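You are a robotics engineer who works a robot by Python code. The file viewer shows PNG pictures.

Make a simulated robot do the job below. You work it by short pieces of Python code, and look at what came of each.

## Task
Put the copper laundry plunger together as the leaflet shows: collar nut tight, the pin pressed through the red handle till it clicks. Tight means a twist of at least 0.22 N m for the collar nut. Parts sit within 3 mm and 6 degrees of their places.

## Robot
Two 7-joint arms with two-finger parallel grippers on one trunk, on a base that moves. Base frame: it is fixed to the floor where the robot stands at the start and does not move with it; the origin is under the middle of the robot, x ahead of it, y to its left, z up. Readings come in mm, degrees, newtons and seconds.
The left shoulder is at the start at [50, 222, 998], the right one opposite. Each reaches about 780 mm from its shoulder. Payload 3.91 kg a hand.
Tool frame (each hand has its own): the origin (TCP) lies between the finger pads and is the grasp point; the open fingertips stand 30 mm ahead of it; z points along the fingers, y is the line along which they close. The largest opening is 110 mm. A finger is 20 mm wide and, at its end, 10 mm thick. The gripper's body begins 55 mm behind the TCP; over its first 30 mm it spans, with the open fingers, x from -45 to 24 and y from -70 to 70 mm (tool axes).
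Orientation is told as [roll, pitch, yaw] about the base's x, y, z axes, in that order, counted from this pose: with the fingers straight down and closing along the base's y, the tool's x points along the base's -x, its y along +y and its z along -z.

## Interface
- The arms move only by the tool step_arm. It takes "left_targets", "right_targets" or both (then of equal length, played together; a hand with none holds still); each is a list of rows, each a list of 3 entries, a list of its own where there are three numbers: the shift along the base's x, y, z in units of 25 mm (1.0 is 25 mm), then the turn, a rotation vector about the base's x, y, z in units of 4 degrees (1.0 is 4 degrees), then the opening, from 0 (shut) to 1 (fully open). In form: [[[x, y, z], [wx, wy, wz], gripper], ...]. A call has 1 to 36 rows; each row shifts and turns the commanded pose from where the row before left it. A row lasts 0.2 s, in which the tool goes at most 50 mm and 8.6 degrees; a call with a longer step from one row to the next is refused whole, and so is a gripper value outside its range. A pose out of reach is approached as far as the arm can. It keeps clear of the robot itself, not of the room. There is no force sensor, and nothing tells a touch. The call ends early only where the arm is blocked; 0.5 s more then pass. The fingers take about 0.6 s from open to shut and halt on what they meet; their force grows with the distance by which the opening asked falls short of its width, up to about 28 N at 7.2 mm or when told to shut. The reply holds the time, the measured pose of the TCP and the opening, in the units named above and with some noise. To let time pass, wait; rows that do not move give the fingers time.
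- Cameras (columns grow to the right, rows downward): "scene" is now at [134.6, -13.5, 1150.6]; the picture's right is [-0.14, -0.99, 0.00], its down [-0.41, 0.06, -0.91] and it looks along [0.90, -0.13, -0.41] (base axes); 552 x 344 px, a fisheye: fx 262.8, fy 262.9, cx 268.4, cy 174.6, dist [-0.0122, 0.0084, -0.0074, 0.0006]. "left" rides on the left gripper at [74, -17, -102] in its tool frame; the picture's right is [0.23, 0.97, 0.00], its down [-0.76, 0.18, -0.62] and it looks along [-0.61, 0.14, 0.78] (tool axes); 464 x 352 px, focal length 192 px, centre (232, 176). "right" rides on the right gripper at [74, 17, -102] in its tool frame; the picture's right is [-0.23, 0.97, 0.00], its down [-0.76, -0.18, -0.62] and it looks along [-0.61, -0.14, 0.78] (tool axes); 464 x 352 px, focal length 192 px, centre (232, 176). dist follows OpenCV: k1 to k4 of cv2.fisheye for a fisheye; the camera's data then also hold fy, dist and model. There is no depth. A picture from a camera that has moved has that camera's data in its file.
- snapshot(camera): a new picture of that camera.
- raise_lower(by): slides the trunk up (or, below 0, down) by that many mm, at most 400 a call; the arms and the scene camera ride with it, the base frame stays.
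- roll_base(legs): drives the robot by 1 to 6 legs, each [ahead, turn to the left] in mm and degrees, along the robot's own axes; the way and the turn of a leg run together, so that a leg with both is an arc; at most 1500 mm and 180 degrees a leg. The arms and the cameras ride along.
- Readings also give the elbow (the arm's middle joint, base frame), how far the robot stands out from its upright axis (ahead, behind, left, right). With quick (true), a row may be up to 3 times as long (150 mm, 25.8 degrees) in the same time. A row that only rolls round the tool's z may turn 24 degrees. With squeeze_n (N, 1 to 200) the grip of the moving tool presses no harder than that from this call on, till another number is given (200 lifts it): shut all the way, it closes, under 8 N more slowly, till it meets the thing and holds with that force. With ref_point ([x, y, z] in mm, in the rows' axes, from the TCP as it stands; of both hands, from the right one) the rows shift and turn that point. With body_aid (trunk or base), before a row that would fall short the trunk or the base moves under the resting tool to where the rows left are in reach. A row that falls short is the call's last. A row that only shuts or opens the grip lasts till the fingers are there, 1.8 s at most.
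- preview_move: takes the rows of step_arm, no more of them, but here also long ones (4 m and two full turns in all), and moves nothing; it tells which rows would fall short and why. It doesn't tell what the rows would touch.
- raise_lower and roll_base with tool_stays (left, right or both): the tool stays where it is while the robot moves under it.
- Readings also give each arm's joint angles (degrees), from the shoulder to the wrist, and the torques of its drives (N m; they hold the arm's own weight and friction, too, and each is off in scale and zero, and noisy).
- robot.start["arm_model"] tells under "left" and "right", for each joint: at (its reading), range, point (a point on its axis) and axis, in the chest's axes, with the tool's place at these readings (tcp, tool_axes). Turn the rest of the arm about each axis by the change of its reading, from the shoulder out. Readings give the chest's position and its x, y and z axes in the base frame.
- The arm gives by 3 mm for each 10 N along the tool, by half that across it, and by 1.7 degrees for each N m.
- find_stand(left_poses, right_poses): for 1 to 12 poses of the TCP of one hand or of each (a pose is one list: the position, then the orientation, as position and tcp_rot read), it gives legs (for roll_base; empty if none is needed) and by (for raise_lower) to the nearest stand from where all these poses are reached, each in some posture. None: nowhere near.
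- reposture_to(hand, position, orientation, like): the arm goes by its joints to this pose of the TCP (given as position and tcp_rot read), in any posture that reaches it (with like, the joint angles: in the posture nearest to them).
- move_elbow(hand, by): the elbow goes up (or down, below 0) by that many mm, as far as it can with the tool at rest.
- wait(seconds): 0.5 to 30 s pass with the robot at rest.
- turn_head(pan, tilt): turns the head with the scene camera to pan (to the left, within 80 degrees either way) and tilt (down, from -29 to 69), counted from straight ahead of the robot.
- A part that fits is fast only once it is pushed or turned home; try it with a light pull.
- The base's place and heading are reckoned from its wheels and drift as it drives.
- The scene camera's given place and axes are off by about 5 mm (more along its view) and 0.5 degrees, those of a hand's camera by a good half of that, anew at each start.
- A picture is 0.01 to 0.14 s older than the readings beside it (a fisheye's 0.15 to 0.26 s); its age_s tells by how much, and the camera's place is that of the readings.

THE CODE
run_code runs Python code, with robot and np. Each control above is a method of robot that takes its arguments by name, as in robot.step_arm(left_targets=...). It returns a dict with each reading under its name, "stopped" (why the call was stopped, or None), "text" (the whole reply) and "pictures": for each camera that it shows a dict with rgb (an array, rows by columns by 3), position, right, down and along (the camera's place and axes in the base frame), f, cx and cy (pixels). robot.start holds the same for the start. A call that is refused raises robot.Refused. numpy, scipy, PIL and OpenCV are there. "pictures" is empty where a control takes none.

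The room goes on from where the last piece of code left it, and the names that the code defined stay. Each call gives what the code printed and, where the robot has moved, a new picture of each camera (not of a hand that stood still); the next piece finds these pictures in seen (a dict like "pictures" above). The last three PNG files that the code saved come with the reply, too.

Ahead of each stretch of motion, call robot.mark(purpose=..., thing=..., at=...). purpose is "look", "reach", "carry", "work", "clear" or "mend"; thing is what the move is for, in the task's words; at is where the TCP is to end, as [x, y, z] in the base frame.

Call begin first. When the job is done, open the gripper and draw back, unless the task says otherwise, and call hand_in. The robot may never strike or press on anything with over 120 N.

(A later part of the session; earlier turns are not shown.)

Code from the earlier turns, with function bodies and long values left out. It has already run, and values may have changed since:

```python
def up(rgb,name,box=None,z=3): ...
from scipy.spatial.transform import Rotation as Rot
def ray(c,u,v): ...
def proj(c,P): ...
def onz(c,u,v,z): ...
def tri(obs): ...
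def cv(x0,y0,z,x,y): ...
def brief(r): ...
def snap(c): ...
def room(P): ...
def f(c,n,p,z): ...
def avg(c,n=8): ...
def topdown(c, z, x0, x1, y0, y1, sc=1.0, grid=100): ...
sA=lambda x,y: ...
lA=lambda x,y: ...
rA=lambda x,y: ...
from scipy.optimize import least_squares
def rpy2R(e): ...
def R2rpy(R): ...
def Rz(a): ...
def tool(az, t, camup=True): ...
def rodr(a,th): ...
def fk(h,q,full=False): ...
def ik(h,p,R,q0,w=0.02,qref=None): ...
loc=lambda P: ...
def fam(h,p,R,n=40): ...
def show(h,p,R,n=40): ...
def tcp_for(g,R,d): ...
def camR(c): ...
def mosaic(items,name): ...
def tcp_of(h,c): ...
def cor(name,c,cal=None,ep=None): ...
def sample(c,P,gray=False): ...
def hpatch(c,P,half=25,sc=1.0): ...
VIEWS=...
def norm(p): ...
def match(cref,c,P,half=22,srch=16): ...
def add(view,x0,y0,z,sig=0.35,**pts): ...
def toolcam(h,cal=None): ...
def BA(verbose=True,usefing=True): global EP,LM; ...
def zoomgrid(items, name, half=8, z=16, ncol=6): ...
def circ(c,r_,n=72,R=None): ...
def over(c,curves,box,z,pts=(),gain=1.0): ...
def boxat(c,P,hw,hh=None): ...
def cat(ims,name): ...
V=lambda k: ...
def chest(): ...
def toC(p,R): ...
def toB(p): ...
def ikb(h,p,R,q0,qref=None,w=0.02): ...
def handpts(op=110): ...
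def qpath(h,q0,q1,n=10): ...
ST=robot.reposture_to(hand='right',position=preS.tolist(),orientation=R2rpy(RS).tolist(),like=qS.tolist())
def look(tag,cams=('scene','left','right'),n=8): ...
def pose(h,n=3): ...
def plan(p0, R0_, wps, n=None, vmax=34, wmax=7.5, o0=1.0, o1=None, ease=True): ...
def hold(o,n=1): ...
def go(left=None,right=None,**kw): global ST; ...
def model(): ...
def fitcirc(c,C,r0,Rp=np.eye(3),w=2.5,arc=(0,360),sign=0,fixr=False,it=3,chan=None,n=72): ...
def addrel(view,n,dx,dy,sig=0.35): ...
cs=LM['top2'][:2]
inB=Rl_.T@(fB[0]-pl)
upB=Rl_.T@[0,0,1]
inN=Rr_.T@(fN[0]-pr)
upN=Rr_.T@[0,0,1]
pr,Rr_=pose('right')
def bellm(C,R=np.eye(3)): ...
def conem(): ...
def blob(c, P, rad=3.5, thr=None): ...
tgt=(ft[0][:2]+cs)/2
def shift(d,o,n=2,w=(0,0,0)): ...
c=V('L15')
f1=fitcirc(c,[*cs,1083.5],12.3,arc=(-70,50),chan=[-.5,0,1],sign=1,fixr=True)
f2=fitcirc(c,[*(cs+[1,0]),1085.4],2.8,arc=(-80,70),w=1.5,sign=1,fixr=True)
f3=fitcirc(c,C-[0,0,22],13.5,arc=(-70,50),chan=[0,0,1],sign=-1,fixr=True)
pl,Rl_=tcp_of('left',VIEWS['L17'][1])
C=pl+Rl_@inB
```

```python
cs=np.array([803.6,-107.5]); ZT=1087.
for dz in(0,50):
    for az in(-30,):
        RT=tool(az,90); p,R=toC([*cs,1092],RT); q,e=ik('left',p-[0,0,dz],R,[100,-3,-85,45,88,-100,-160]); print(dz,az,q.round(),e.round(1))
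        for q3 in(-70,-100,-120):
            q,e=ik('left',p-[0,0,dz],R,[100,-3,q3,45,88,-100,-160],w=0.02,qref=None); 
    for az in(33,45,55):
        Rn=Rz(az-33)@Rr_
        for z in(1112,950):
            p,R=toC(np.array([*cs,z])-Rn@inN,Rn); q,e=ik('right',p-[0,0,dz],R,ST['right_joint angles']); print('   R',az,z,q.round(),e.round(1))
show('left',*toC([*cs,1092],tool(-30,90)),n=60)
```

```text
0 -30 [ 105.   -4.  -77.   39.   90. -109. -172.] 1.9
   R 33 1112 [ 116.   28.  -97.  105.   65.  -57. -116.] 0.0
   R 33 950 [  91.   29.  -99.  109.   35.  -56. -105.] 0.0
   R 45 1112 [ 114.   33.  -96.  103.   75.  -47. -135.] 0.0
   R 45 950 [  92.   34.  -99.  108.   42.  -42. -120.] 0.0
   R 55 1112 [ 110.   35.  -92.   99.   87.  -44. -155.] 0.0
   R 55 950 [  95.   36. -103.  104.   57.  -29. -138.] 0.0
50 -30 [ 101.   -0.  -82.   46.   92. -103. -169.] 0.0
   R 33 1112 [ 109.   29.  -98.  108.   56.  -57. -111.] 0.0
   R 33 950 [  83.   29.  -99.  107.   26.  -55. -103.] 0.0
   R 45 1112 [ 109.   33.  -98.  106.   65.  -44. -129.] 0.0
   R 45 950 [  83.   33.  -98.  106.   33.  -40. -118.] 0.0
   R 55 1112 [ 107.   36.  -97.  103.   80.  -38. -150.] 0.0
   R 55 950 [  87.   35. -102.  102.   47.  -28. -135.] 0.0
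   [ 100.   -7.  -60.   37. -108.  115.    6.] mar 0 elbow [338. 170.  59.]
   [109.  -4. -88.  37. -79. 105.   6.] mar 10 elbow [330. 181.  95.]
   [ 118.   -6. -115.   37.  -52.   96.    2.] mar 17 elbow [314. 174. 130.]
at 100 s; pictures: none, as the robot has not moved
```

```python
robot.mark(purpose="work",thing="copper bell",at=(pl-[0,0,2]).round().tolist())
go(shift([0,-0.8,-2.5],0,1)+hold(0,1))
p_,R_2=pose('left'); print('pressed',p_+R_2@inB)
robot.mark(purpose="clear",thing="copper bell",at=[735,-60,1040])
rows=shift([0,0,2.5],62/110,2)+hold(62/110,1)
pl,Rl_=pose('left')
rows+=plan(pl,Rl_,[(pl-Rl_[:,2]*45+[0,0,5],Rl_),(pl-Rl_[:,2]*60+[0,45,15],Rl_)],o0=62/110)
go(rows)
robot.mark(purpose="carry",thing="collar nut",at=[790,-118,1123])
ST=robot.raise_lower(by=60); brief(ST)
look('18')
C=np.array([*cs,936.5])
cat([over(V('L18'),bellm(C)+conem(),(200,0,464,230),3),over(V('D18'),bellm(C)+conem(),(200,80,360,270),5)],'a.png')
over(V('R18'),bellm(C)+conem(),(0,100,230,260),6).save('b.png')
```

```text
stopped None | t 100.6 | base [267.8, -179.5, 7.0]
left [787.2, -103.0, 947.6] [-0.5, 60.3, 171.9] 40.7 [84.7, 26.4, -96.8, 110.8, 21.5, -69.8, -94.0]
right [850.7, -258.1, 1050.7] [-0.3, 55.5, -147.1] 41.5 [107.2, 50.2, -102.4, 105.5, 65.5, -41.6, -135.2]
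elbows [544.0, 193.0, 1080.1] [564.1, -586.9, 1164.7] tq [8.31, -0.49, 3.93, 1.13, 0.2, -0.06, -0.01] [12.49, -0.8, 7.07, -1.94, -0.48, 0.72, 0.03]
pressed [ 803.85 -108.08  937.08]
stopped None | t 102.6 | base [267.8, -179.5, 7.0]
left [732.8, -52.8, 990.3] [-0.1, 59.8, 172.2] 61.6 [89.6, 39.8, -95.0, 127.6, 26.8, -73.5, -95.1]
right [851.0, -258.1, 1050.5] [-0.3, 55.5, -147.2] 41.5 [106.8, 50.2, -102.5, 105.6, 64.8, -41.3, -134.8]
elbows [505.5, 248.9, 1105.7] [562.3, -586.8, 1163.3] tq [10.52, -0.2, 5.82, 0.64, -0.72, 0.01, -0.05] [12.99, -1.01, 7.08, -1.98, -0.52, 0.63, 0.09]
stopped None | t 103.9 | base [267.9, -179.5, 7.0]
left [733.6, -52.7, 1049.7] [-0.2, 59.8, 172.2] 61.6 [89.8, 39.7, -95.0, 127.4, 27.0, -73.5, -95.1]
right [850.8, -258.2, 1110.4] [-0.3, 55.5, -147.2] 41.5 [106.4, 50.3, -101.9, 105.6, 64.8, -41.7, -135.1]
at 104 s; pictures: scene, right, left, a.png, b.png
```

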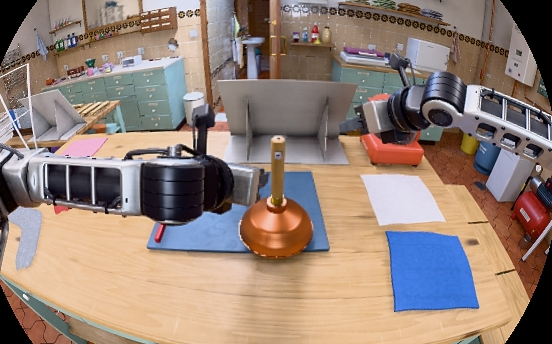

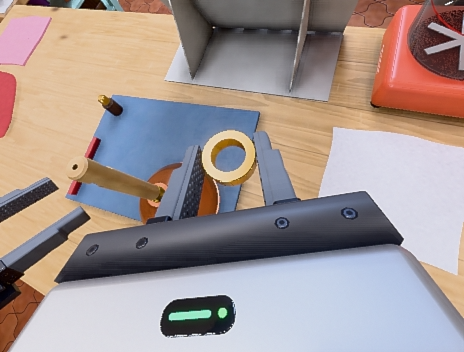

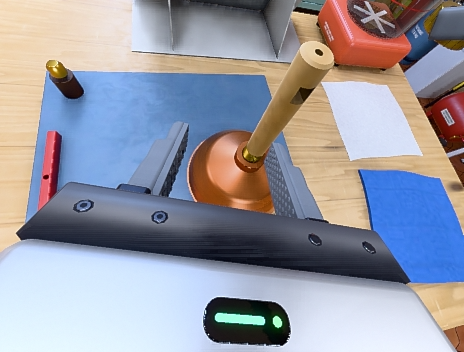

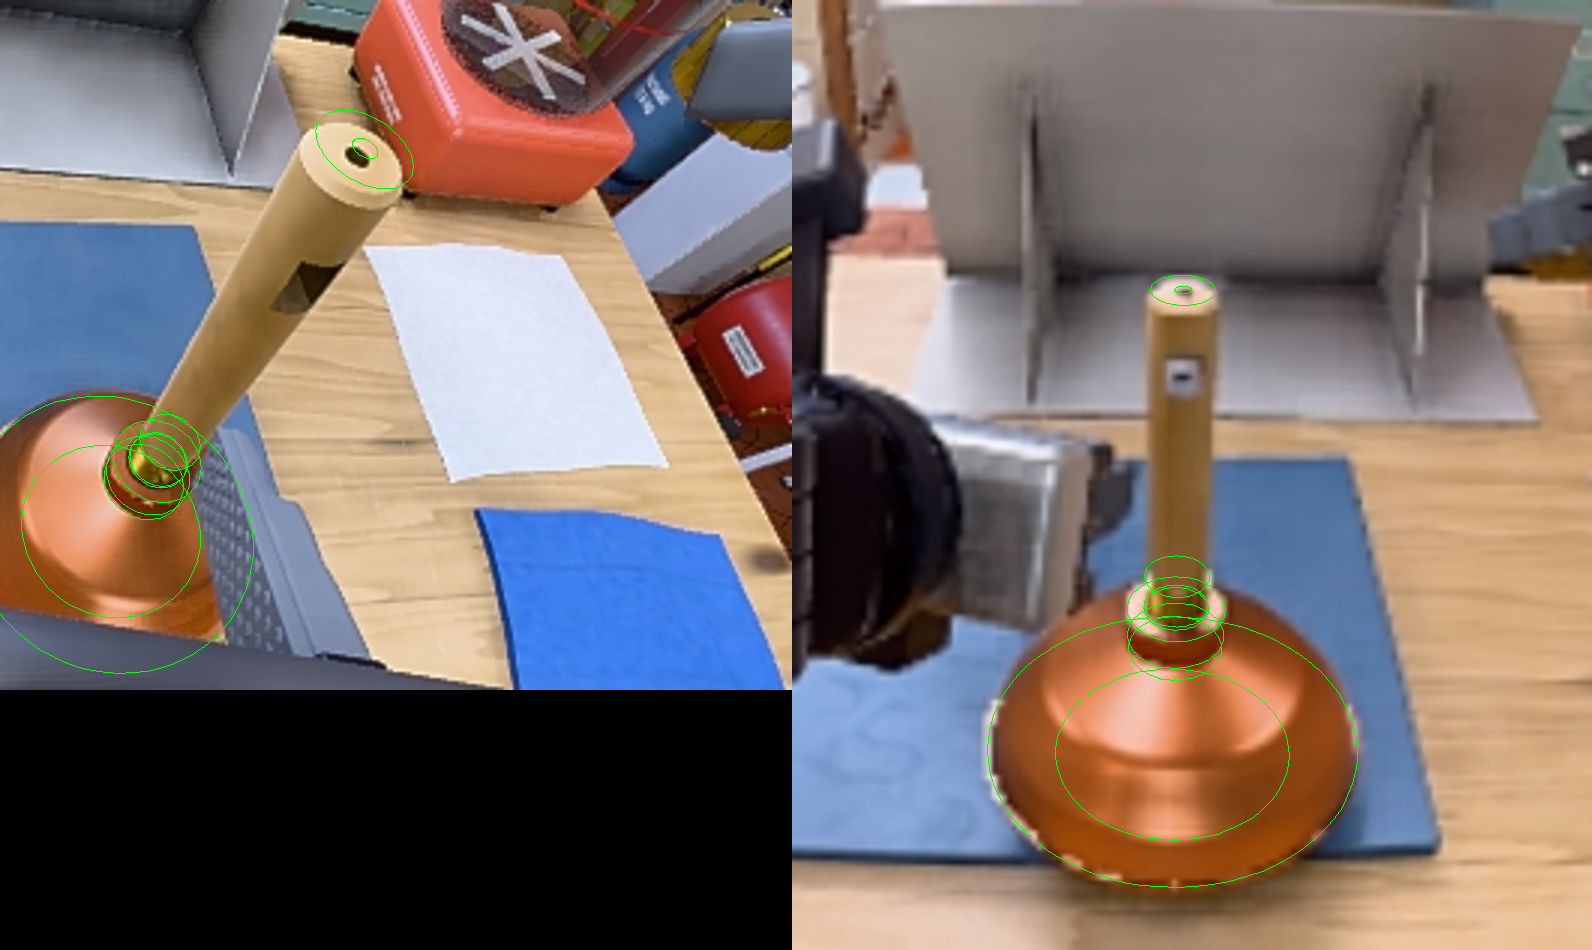

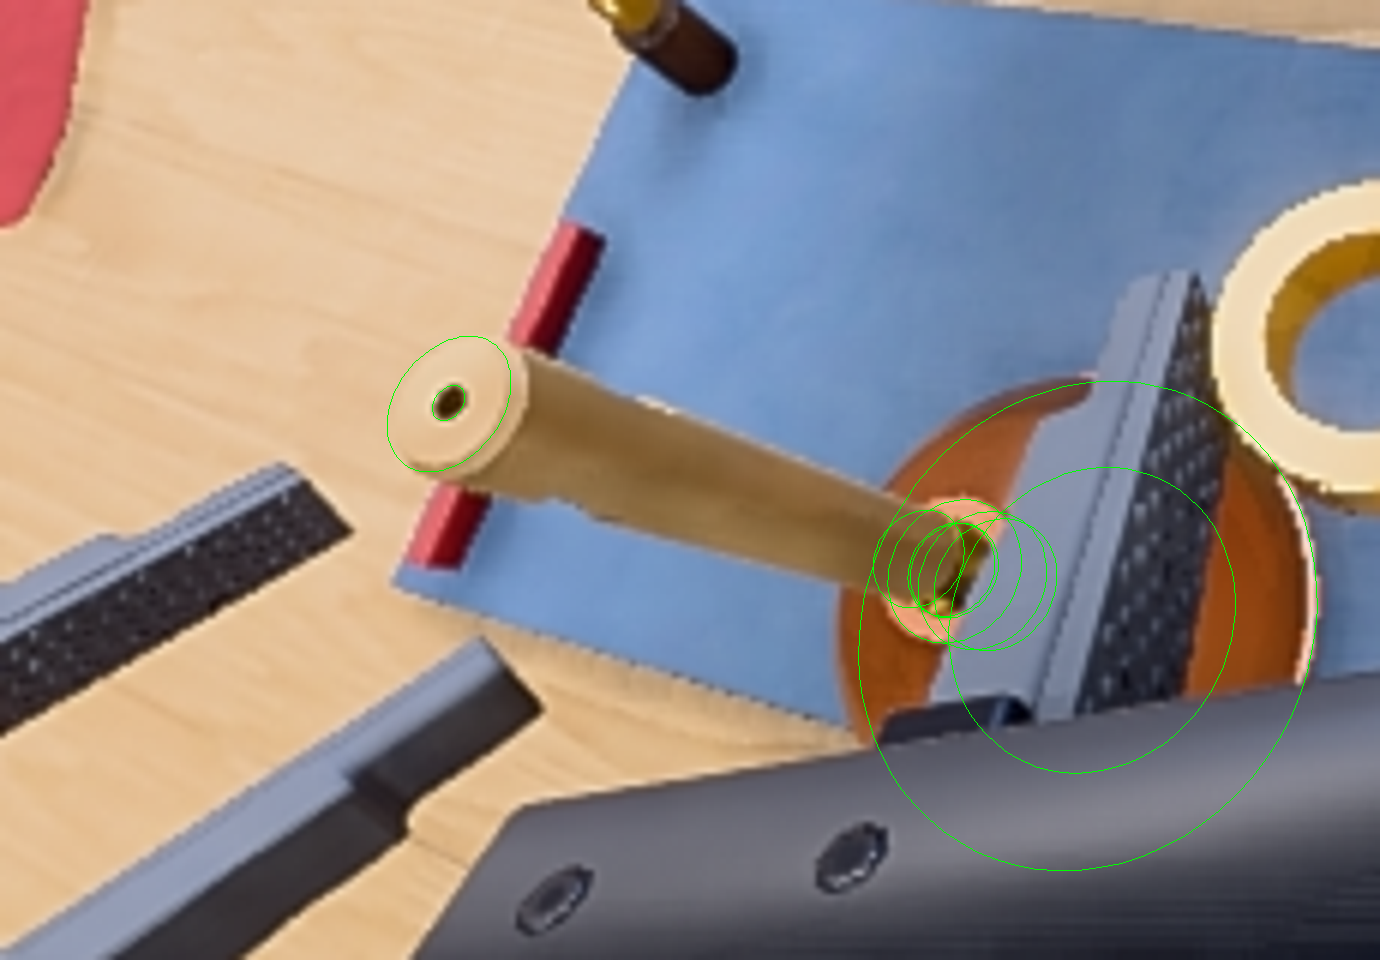

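```python
obs=[]
for k in('L18','R18'):
    f_=fitcirc(V(k),[*cs,1085.4],2.8,w=2.3,sign=1); print(k,f_); obs.append((V(k),*proj(V(k),f_[0])))
T=tri(obs); print(T)
def slotm(c2,al,w,z0,z1,r_=12.4,both=False):
    out=[]
    for sg in((-1,1) if both else (-1,)):
        t=np.linspace(-w/2,w/2,9); loc_=np.stack([sg*np.sqrt(r_**2-t**2),t],1)@Rz(al)[:2,:2].T+c2
        lo=np.c_[loc_,np.full(9,z0)];hi=np.c_[loc_,np.full(9,z1)]; out.append(np.r_[lo,hi[::-1],lo[:1]])
    return out
tp=T[0]
cu=slotm(tp[:2],10,13,tp[2]-42,tp[2]-24)+[circ(tp,10.5),circ(tp,2.8),circ(tp-[0,0,2],12.4)]
cat([over(V('L18'),cu,(280,35,340,115),12,gain=1.6),over(V('D18'),cu,(263,130,293,170),20,gain=1.3)],'a.png')
cu=slotm(LM['top2'][:2],10,13,1085.4-42,1085.4-24,both=True)+[circ(LM['top2'],10.5),circ(LM['top2']-[0,0,2],12.4)]
cat([over(V('R9'),cu,(90,70,165,140),10,gain=1.5),over(V('R17'),slotm(tp[:2],10,13,tp[2]-42,tp[2]-24,both=True),(0,120,60,180),10)],'b.png')
```

```text
L18 (array([ 803.52, -108.7 , 1085.4 ]), np.float64(4.387447724960669), np.float64(0.28533897191877505))
R18 (array([ 803.78, -107.81, 1085.4 ]), np.float64(2.8258421028331475), np.float64(0.11027008161115326))
(array([ 803.64, -108.49, 1085.63]), [array([-0.1, -0.5]), array([0.2, 0.3])])
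at 104 s; pictures: a.png, b.png
```

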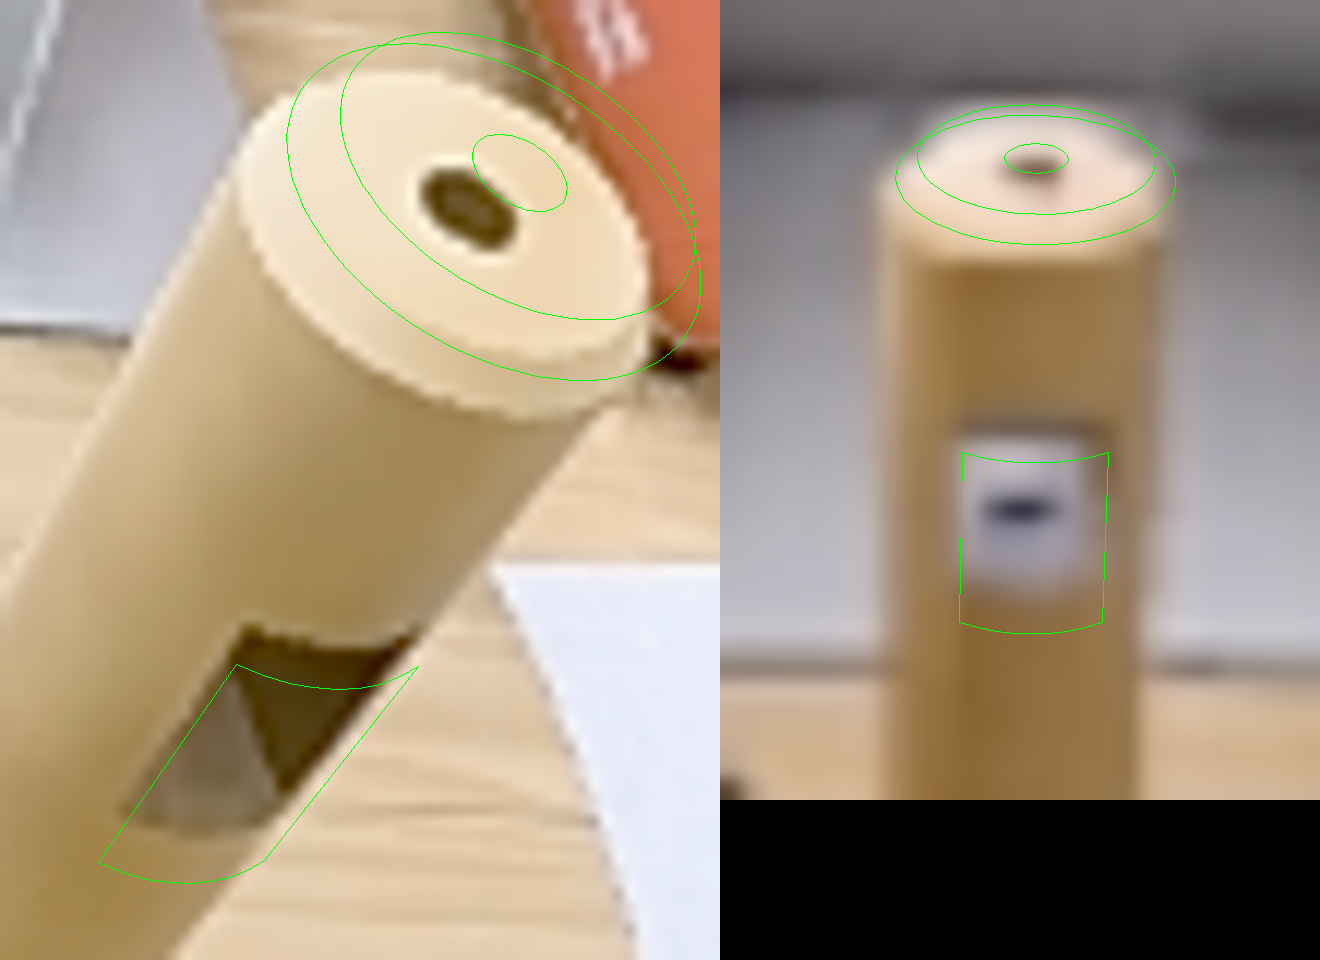

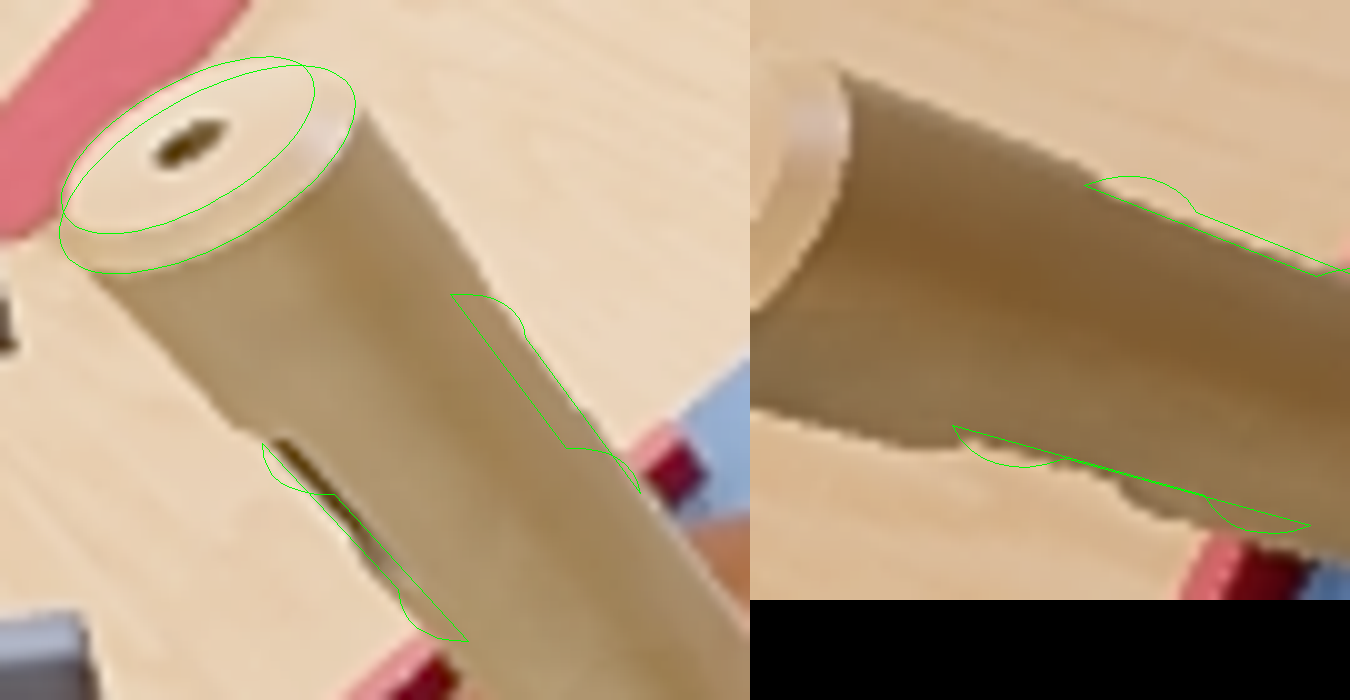

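```python
c=V('L18'); uvh=(280+468/12,35+210/12)
T=tri([(c,*uvh),obs[1]]); print(T)
tp=onz(c,*uvh,1085.4); print(tp)
pts=np.array([(243,626),(417,634),(118,808),(278,812)])/12+[280,35]
def corners(x,tp,r_=12.4):
    al,w,a,b=x; o=[]
    for z in(a,b):
        for t in(w/2,-w/2): o.append([*(Rz(al)[:2,:2]@[-np.sqrt(r_**2-t**2),t]+tp[:2]),tp[2]-z])
    return np.array(o)
o=least_squares(lambda x:(proj(c,corners(x,tp))-pts).ravel(),[10,13,20,37]); print(o.x,o.fun)
print(fitcirc(c,tp-[0,0,2],12.4,w=1,arc=(100,240),sign=-1))
# handle size from left pictures
up(VIEWS['L18'][1]['rgb'],'a.png',(30,120,80,215),12)
up(VIEWS['L10'][1]['rgb'],'b.png',(55,10,135,95),12)
```

```text
(array([ 803.25, -106.39, 1083.89]), [array([-0.2, -0.8]), array([0.2, 0.4])])
[ 800.22 -104.9  1085.4 ]
[ 6.79 11.57 17.77 32.96] [ 0.03 -0.08  0.09  0.18  0.04 -0.07  0.09  0.17]
(array([ 800.54, -105.1 , 1083.4 ]), np.float64(12.280608321045536), np.float64(0.09674680961688961))
at 104 s; pictures: a.png, b.png
```

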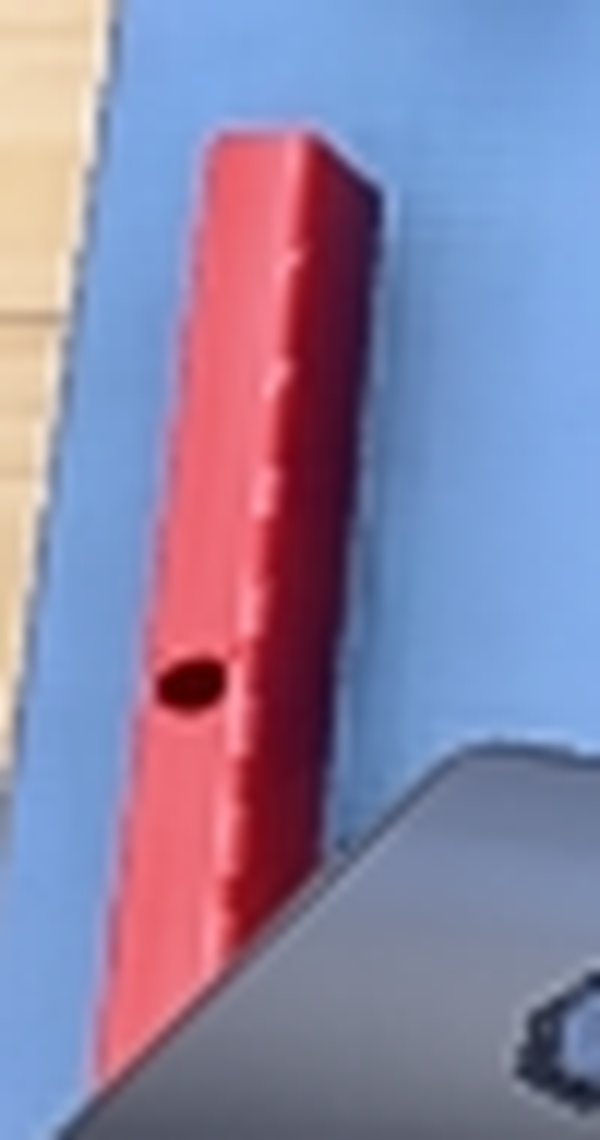

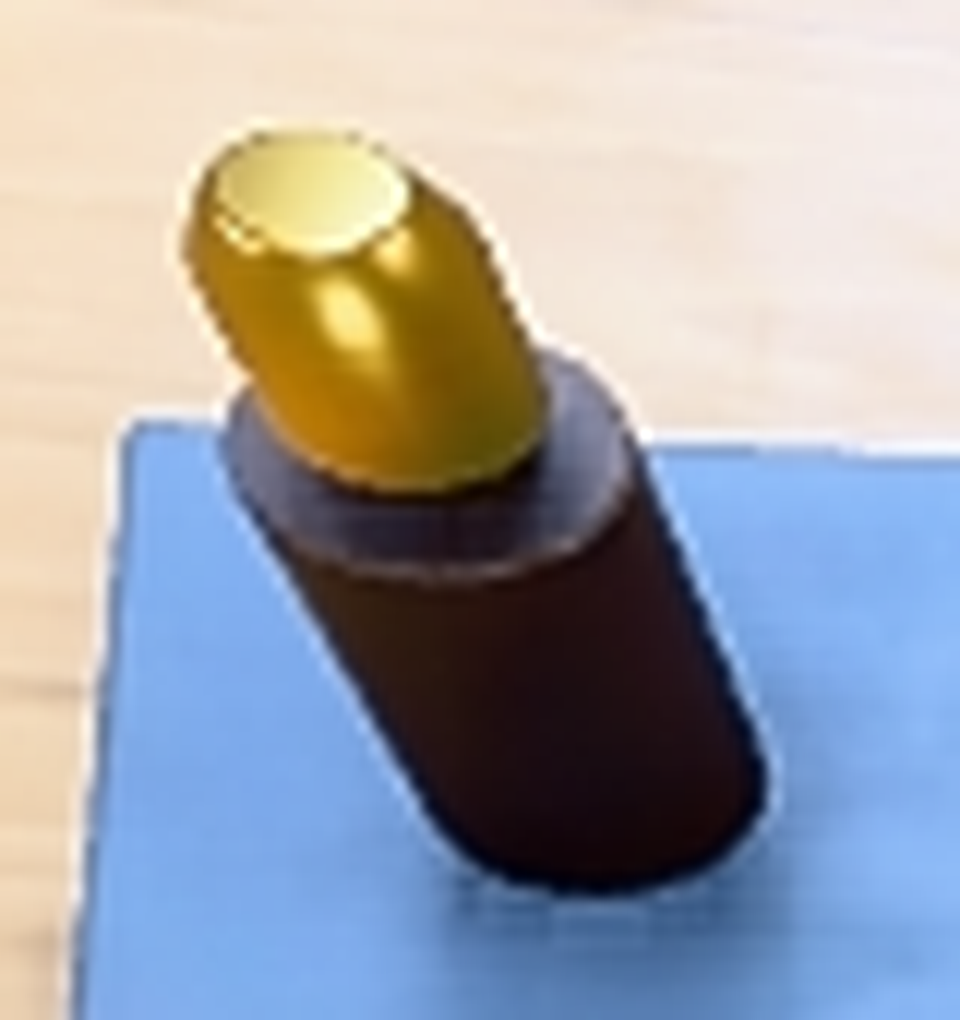

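```python
def rows2poses(p,R,rows):
    out=[]
    for d,w,o in rows:
        p=p+np.array(d)*25; R=Rot.from_rotvec(np.radians(np.array(w)*4)).as_matrix()@R; out.append((p,R,o))
    return out
from scipy.spatial.distance import cdist
def dense(op):
    g_=lambda a,b,n:np.linspace(a,b,n)
    P=[(x,sg*(op/2+y),z) for x in(-10,10) for sg in(-1,1) for z in g_(-55,30,8) for y in(0,10 if z>5 else 17)]
    P+=[(x,y,z) for x in g_(-45,24,4) for y in g_(-70,70,8) for z in g_(-55,-120,4)]+[(80+a,b,-112+c_) for a in(-17,17) for b in(-32,0,32) for c_ in(-17,17)]
    P+=[(42*np.cos(a),42*np.sin(a),z) for a in g_(0,6.28,10) for z in(-140,-190,-230)]
    return np.array(P,float)
def clearance(PL,PR):
    n=max(len(PL),len(PR)); o=[]
    for i in range(n):
        a=PL[min(i,len(PL)-1)];b=PR[min(i,len(PR)-1)]
        A_=dense(a[2]*110)@a[1].T+a[0];B_=dense(max(b[2]*110,25))@b[1].T+b[0]
        ds=np.hypot(np.hypot(*(A_[:,:2]-cs).T),np.maximum(0,A_[:,2]-1086)).min()
        o.append((round(cdist(A_,B_).min()),round(ds)))
    return o
pl,Rl_=pose('left'); pr,Rr_=pose('right')
c=avg('right',6); cR=cor('right',c); fN=fitcirc(cR,pr+Rr_@inN,13.5,arc=(-60,120),sign=1,fixr=True); print(Rr_.T@(fN[0]-pr),inN)
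cs=np.array([803.6,-107.6])
u=Rr_@upN; RN3=Rz(12)@Rot.from_rotvec(np.cross(u,[0,0,1])).as_matrix()@Rr_
RW=tool(-5,90)
rowsL=plan(pl,Rl_,[(np.array([735,10,1095.]),tool(-7,52)),(np.array([775,60,1150.]),RW)],o0=62/110,o1=50/110)
hov=np.array([*cs,1109])-RN3@inN
rowsR=hold(0,3)+plan(pr,Rr_,[(hov+[15,-40,6],RN3),(hov,RN3)],n=len(rowsL)-3,o0=0)
print(len(rowsL),clearance(rows2poses(pl,Rl_,rowsL),rows2poses(pr,Rr_,rowsR)))
print(robot.preview_move(left_targets=rowsL,right_targets=rowsR)['text'])
```

```text
[ 0.01 -0.36 22.03] [-0.01 -0.36 22.  ]
11 [(140, 49), (148, 55), (160, 68), (165, 85), (152, 95), (135, 102), (123, 111), (116, 119), (107, 129), (97, 136), (94, 138)]
every row is in reach
at 104 s; pictures: scene
```

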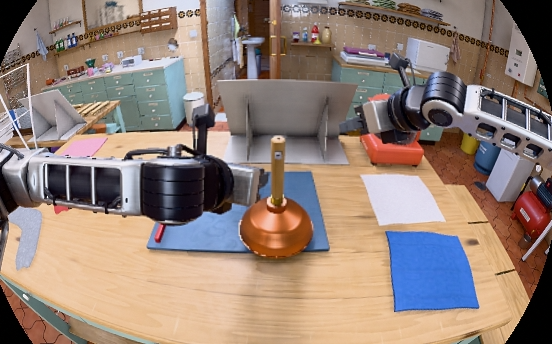

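```python
robot.mark(purpose="carry",thing="collar nut",at=(np.array([*cs,962])-RN3@inN).round().tolist())
go(rowsL,rowsR)
look('19')
def nutm(C,R=np.eye(3)): return [circ(C,21,R=R),circ(C,13.5,R=R),circ(C-[0,0,15.5],13.5,R=R)]
pr,Rr_=tcp_of('right',VIEWS['R19'][1]); N=pr+Rr_@inN; print(N,Rr_@upN)
c=V('R19')
over(c,nutm(N)+conem(),(190,115,270,205),10).save('a.png'); over(V('D19'),nutm(N)+conem(),(200,50,400,270),4).save('b.png')
```

```text
stopped None | t 106.5 | base [267.8, -179.5, 7.0]
left [776.5, 59.1, 1151.7] [0.3, -0.1, 174.8] 50.5 [108.1, 25.9, -87.1, 63.0, 100.4, -106.9, -153.2]
right [790.7, -121.1, 1121.4] [-0.1, 55.3, -135.1] 41.5 [107.1, 33.2, -98.6, 106.7, 63.0, -44.6, -127.2]
elbows [531.2, 188.1, 1259.2] [606.4, -510.8, 1238.5] tq [13.11, -0.42, 4.76, -0.48, -0.08, -0.04, 0.0] [12.75, 0.57, 6.96, -1.79, -0.63, 0.57, 0.06]
[ 802.21 -107.17 1110.31] [0. 0. 1.]
at 106 s; pictures: scene, right, left, a.png, b.png
```

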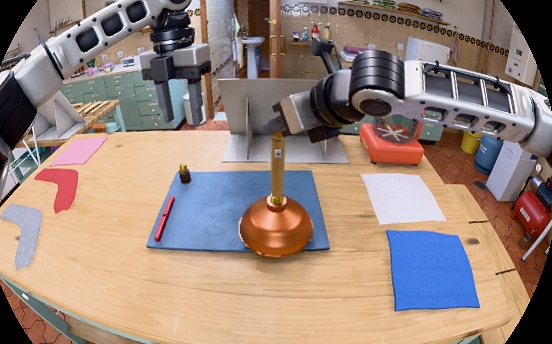

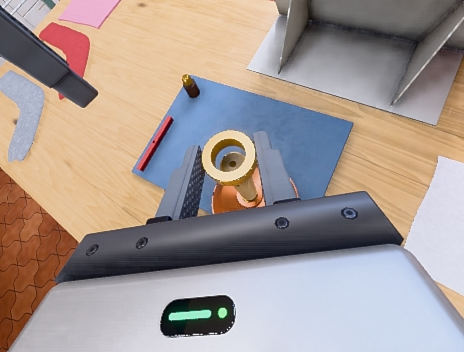

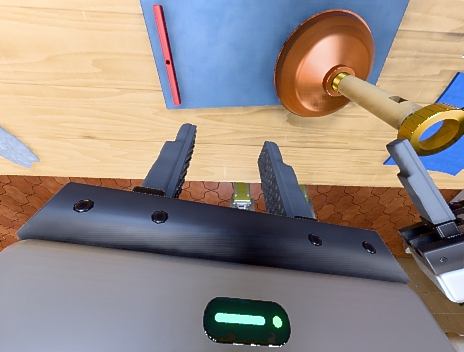

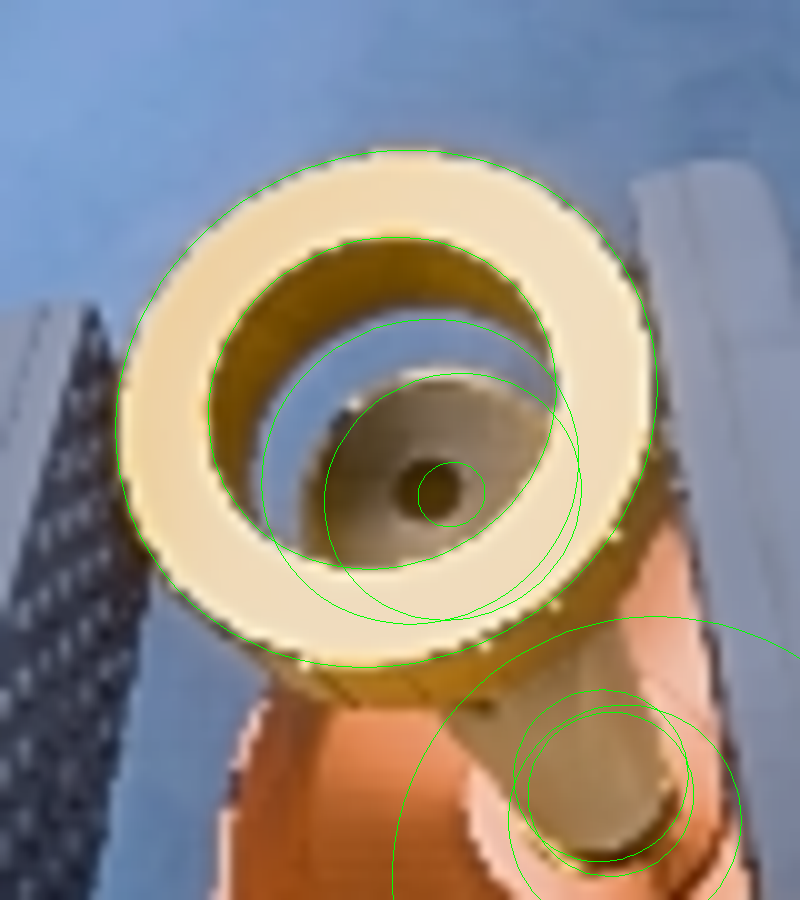

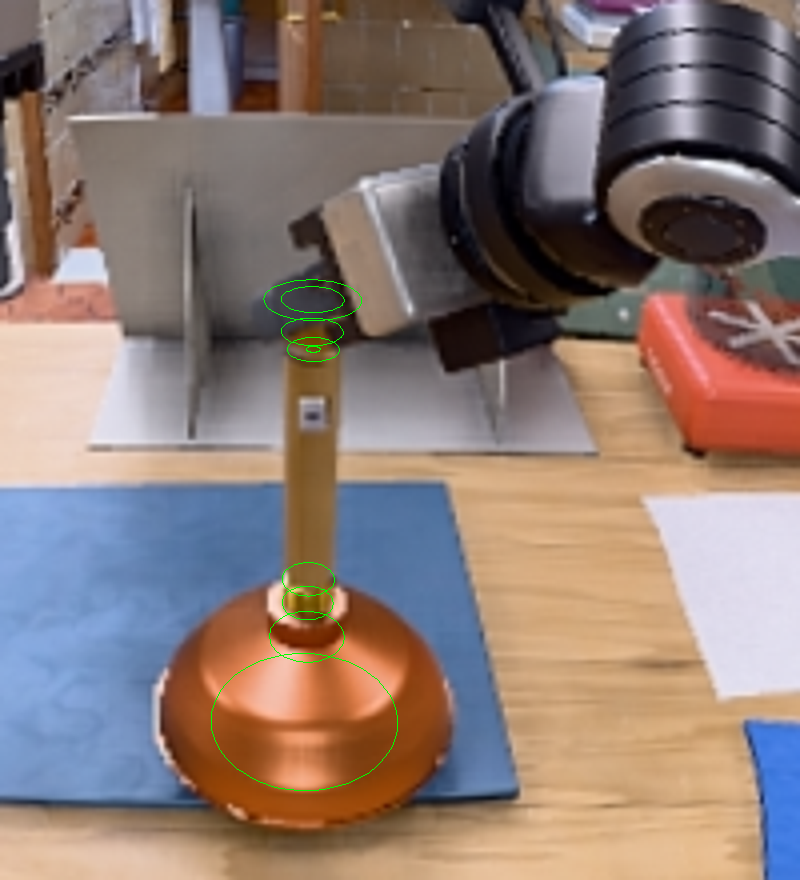

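```python
c=V('R19')
h0=onz(c,190+427/10,115+488/10,1085.4); fh=fitcirc(c,h0,2.8,w=1.2,sign=1); print(h0,fh)
for hh in(13,14,15): print(hh,fitcirc(c,N-[0,0,hh],13.5,w=1.5,arc=(10,150),chan=[0,0,1],sign=-1,fixr=True))
d=fh[0][:2]-N[:2]; print('offset',d)
go(None,shift([*d,-7],0,2))
c=cor('right',avg('right',4)); pr,Rr_=tcp_of('right',avg('right',1)); N=pr+Rr_@inN
fh=fitcirc(c,[*N[:2],1085.4],2.8,w=1.8,sign=1); print(N,fh)
over(c,nutm(N)+[circ(fh[0],2.8),circ(fh[0]-[0,0,2],12.3)],(190,115,270,205),10).save('a.png')
```

```text
[ 802.86 -105.4  1085.4 ] (array([ 802.73, -105.69, 1085.4 ]), np.float64(2.9992511577255483), np.float64(0.06339473688795466))
13 (array([ 802.07, -107.34, 1097.31]), 13.5, np.float64(0.14402637406941732))
14 (array([ 802.27, -106.85, 1096.31]), 13.5, np.float64(0.15309291371053674))
15 (array([ 802.47, -106.35, 1095.31]), 13.5, np.float64(0.16371209665342365))
offset [0.52 1.48]
stopped None | t 107.4 | base [267.8, -179.5, 7.0]
left [776.4, 59.1, 1151.3] [0.2, 0.0, 174.8] 50.5 [108.1, 26.0, -87.1, 63.2, 100.2, -106.8, -153.0]
right [790.9, -119.4, 1115.7] [-0.1, 55.3, -135.0] 41.5 [106.3, 33.2, -98.9, 106.8, 61.7, -44.2, -126.6]
elbows [531.2, 188.1, 1259.2] [608.1, -509.6, 1237.2] tq [13.31, -0.22, 5.02, -0.72, -0.05, -0.02, 0.02] [12.81, 0.0, 6.8, -2.38, -0.69, 0.71, 0.07]
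[ 801.59 -107.07 1103.07] (array([ 801.94, -105.99, 1085.4 ]), np.float64(3.008655171129049), np.float64(0.06946343726289687))
at 107 s; pictures: scene, right, a.png
```

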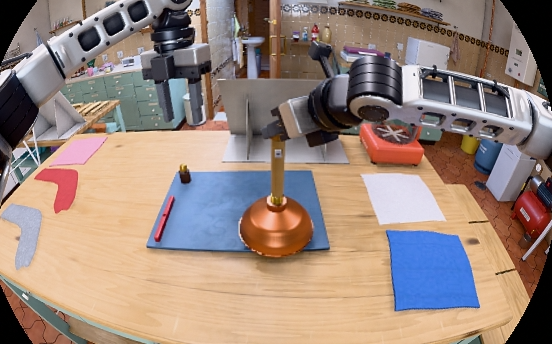

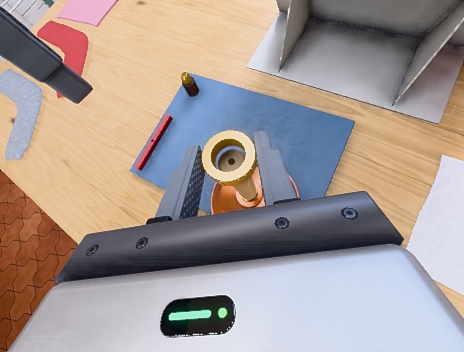

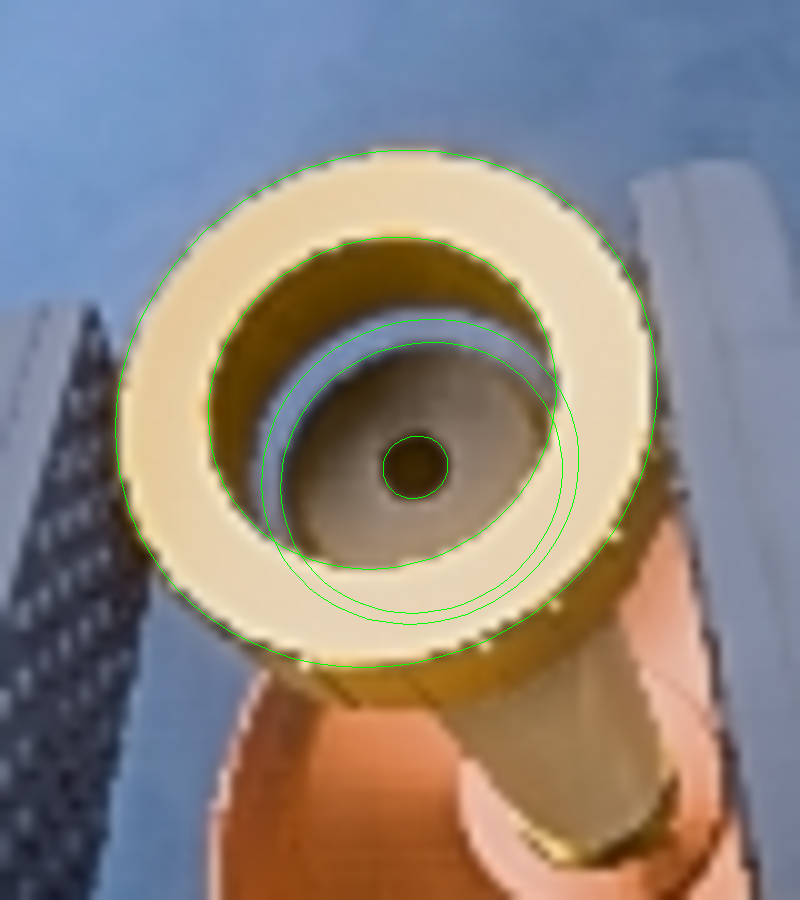

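```python
go(None,shift([0.2,0.7,-24],0,4))
c0=avg('right',4); c=cor('right',c0); pr,Rr_=tcp_of('right',c0); N=pr+Rr_@inN; print(N,Rr_@upN)
im1=over(c,nutm(N),(190,115,270,205),8)
if N[2]<1081:
    go(None,shift([0,0,-12],0,1)+shift([0,0,-80],0,4)+shift([0,0,-12],0,1))
    look('20',('scene','right'))
    pr,Rr_=tcp_of('right',VIEWS['R20'][1]); N=pr+Rr_@inN; print(N,Rr_@upN)
    cat([im1,over(V('R20'),nutm(N),(160,60,300,220),5)],'a.png')
    over(V('D20'),nutm(N)+conem(),(200,100,400,280),5).save('b.png')
else: im1.save('a.png')
```

```text
stopped None | t 108.5 | base [267.8, -179.5, 7.0]
left [776.4, 59.2, 1151.4] [0.2, 0.0, 174.8] 50.5 [108.1, 26.0, -87.1, 63.2, 100.2, -106.8, -153.0]
right [792.4, -119.0, 1089.8] [-0.2, 55.3, -135.1] 41.5 [103.2, 32.9, -99.8, 107.1, 56.8, -43.2, -124.2]
elbows [531.2, 188.1, 1259.2] [612.8, -505.2, 1225.2] tq [13.29, -0.87, 5.16, -0.49, -0.07, 0.05, 0.03] [13.15, 0.34, 6.87, -1.9, -0.64, 0.62, 0.07]
[ 804.76 -105.97 1079.88] [0.   0.01 1.  ]
stopped None | t 110.1 | base [267.8, -179.5, 7.0]
left [776.5, 59.0, 1151.4] [0.2, 0.0, 174.8] 50.5 [108.1, 26.0, -87.1, 63.2, 100.2, -106.8, -153.0]
right [790.5, -117.8, 987.4] [-0.1, 55.3, -135.0] 41.5 [88.8, 32.0, -102.3, 105.7, 36.0, -39.9, -115.4]
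elbows [531.2, 188.1, 1259.2] [619.9, -503.3, 1158.8] tq [13.31, -0.65, 5.4, -0.63, 0.0, -0.03, 0.0] [13.45, 0.75, 7.04, -0.38, -0.47, 0.52, 0.01]
[ 802.7  -104.42  973.59] [0.   0.01 1.  ]
at 110 s; pictures: scene, right, a.png, b.png
```

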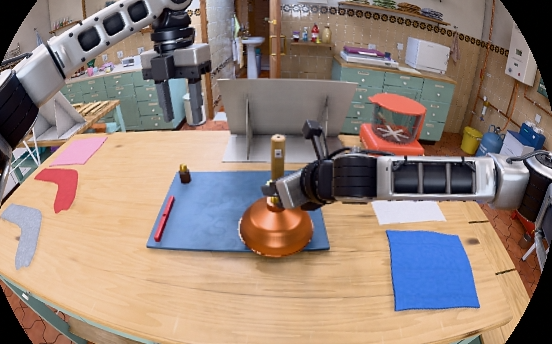

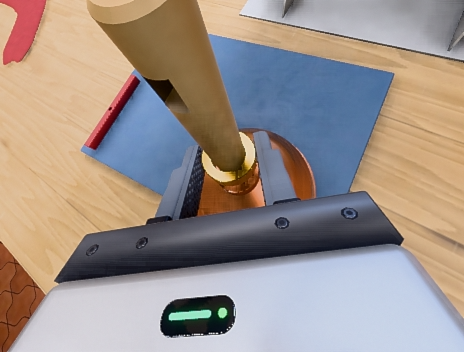

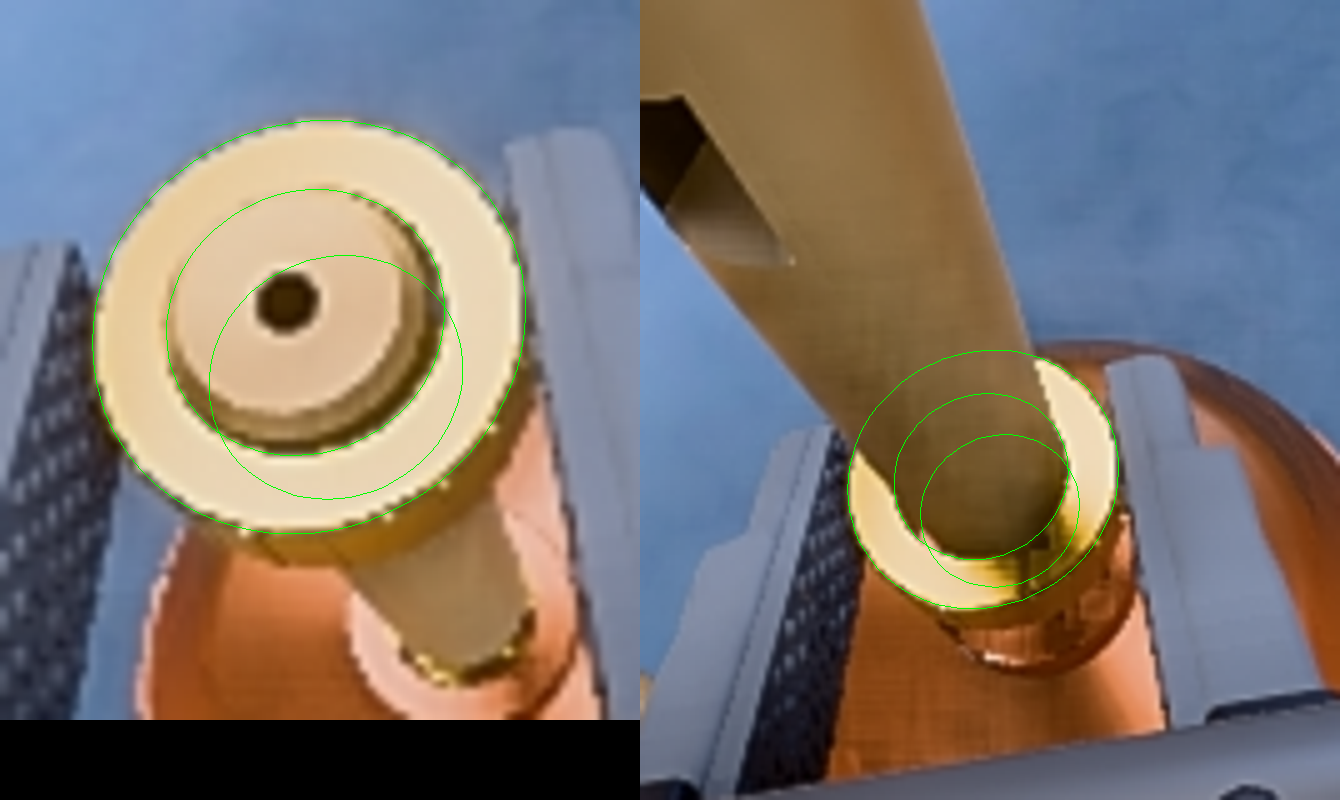

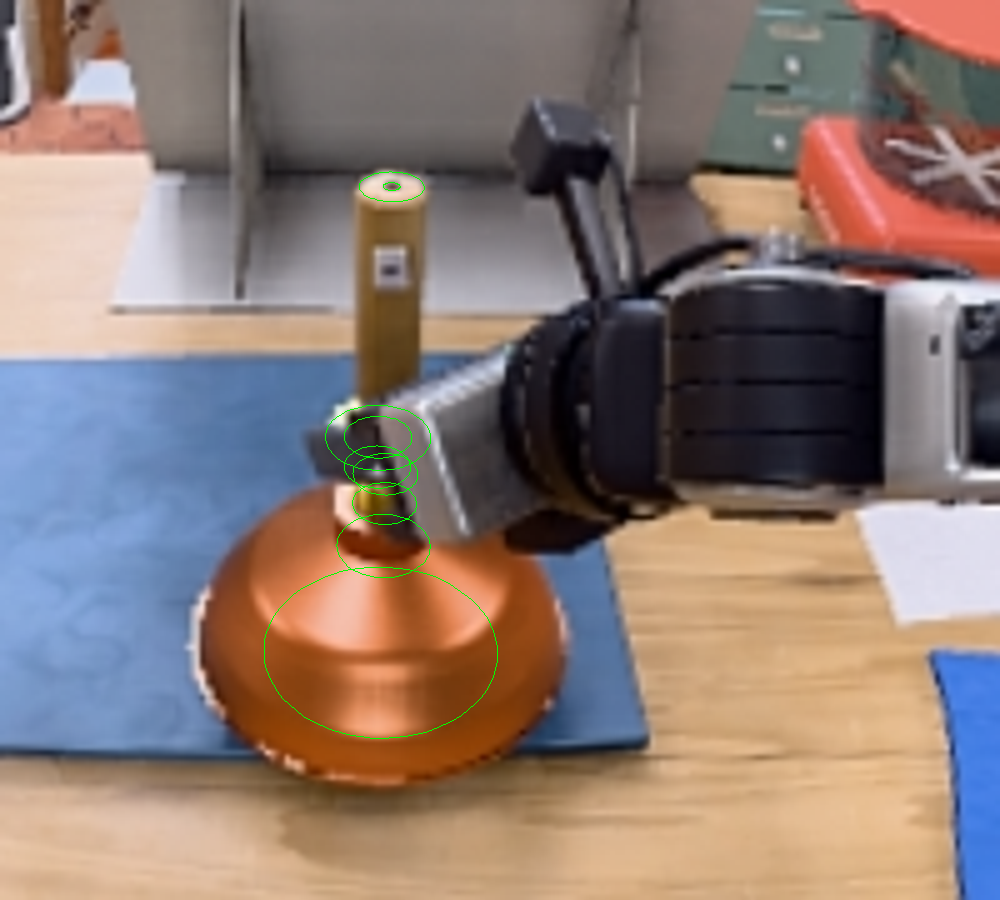

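```python
cs=np.array([803.2,-106.8])
def rd(h): return np.array(ST[h+'_position']),np.array(ST[h+'_joint torques'])
pl,Rl_=pose('left'); pr,Rr_=pose('right')
RT=tool(-20,90)
rowsL=plan(pl,Rl_,[(np.array([*cs,1140])+[0,25,3],RT),(np.array([*cs,1130]),RT)],o0=50/110,o1=40/110)
rowsR=shift([0,-0.7,-9],0,len(rowsL))
print(clearance(rows2poses(pl,Rl_,rowsL),rows2poses(pr,Rr_,rowsR)))
z0=rd('right')[0][2]
robot.mark(purpose="reach",thing="plunger shaft",at=[803,-107,1091])
go(rowsL,rowsR); cmd=-9
print(cmd,rd('right')[0][2]-z0)
robot.mark(purpose="carry",thing="collar nut",at=[790,-118,968])
for i in range(4):
    t0=rd('right')[1]
    go(None,shift([0,0,-3.5],0,1)); cmd-=3.5
    p_,R_2=pose('right',1)
    print('>>',cmd,rd('right')[0][2]-z0,p_+R_2@inN)
    if rd('right')[1][5]<0.15 or rd('right')[0][2]-z0-cmd>2.2: break
look('21')
pr,Rr_=tcp_of('right',VIEWS['R21'][1]); N=pr+Rr_@inN
cat([over(V('L21'),nutm(N)+conem(),(170,70,290,210),6),over(V('R21'),nutm(N),(160,60,300,220),5)],'a.png')
over(V('D21'),nutm(N)+conem(),(200,60,400,280),4).save('b.png')
```

```text
[(128, 128), (108, 106), (85, 82), (63, 58), (44, 37), (33, 27), (15, 23), (10, 26)]
stopped None | t 112.1 | base [267.8, -179.5, 7.0]
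left [804.1, -106.0, 1130.9] [-0.3, 0.0, 160.0] 40.7 [106.6, -1.5, -88.4, 42.5, 100.4, -103.0, -161.6]
right [792.4, -118.6, 979.4] [-0.1, 55.3, -135.1] 41.5 [87.6, 32.0, -102.4, 105.3, 34.6, -39.4, -115.0]
elbows [572.4, 52.7, 1251.3] [616.8, -504.9, 1149.3] tq [13.85, 1.39, 4.07, 0.05, -0.04, 0.08, 0.08] [13.03, 0.21, 6.9, -0.63, -0.69, 0.53, 0.04]
-9 -8.0
stopped None | t 112.7 | base [267.8, -179.5, 7.0]
left [804.1, -105.9, 1130.8] [-0.3, 0.0, 159.9] 40.7 [106.6, -1.5, -88.4, 42.6, 100.4, -103.0, -161.6]
right [790.2, -118.7, 975.4] [-0.1, 55.3, -135.0] 41.5 [87.0, 32.0, -102.4, 105.3, 33.8, -39.3, -114.7]
elbows [571.6, 52.5, 1254.2] [616.8, -505.5, 1148.1] tq [14.02, 1.26, 3.85, -0.76, -0.03, -0.02, 0.01] [13.14, 0.85, 7.26, 0.11, -0.64, 0.31, 0.09]
>> -12.5 -12.0 [ 802.77 -106.74  963.25]
stopped None | t 113.3 | base [267.8, -179.5, 7.0]
left [804.2, -105.9, 1130.8] [-0.3, 0.0, 160.0] 40.7 [106.6, -1.5, -88.4, 42.6, 100.5, -103.0, -161.6]
right [790.9, -118.3, 971.2] [-0.1, 55.4, -135.1] 41.6 [86.4, 32.0, -102.4, 105.1, 32.9, -39.2, -114.4]
elbows [571.6, 52.5, 1254.2] [615.7, -502.8, 1147.4] tq [14.32, 1.32, 3.63, -0.66, -0.01, -0.03, 0.02] [13.77, 0.32, 7.36, -0.24, -0.49, 0.65, -0.02]
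>> -16.0 -16.199999999999932 [ 802.63 -106.8   958.41]
stopped None | t 113.7 | base [267.8, -179.5, 7.0]
left [803.7, -105.9, 1131.3] [-0.3, 0.0, 160.0] 40.7 [106.6, -1.5, -88.4, 42.6, 100.4, -102.9, -161.6]
right [790.8, -118.3, 971.2] [-0.1, 55.4, -135.0] 41.6 [86.3, 32.0, -102.4, 105.0, 32.8, -39.1, -114.4]
elbows [571.6, 52.5, 1254.2] [618.7, -502.8, 1143.6] tq [13.91, 1.26, 3.85, -0.47, -0.02, 0.02, 0.06] [10.59, 0.11, 5.47, -0.42, -0.27, 0.37, 0.02]
>> -19.5 -16.199999999999932 [ 802.57 -106.81  958.38]
at 114 s; pictures: scene, right, left, a.png, b.png
```

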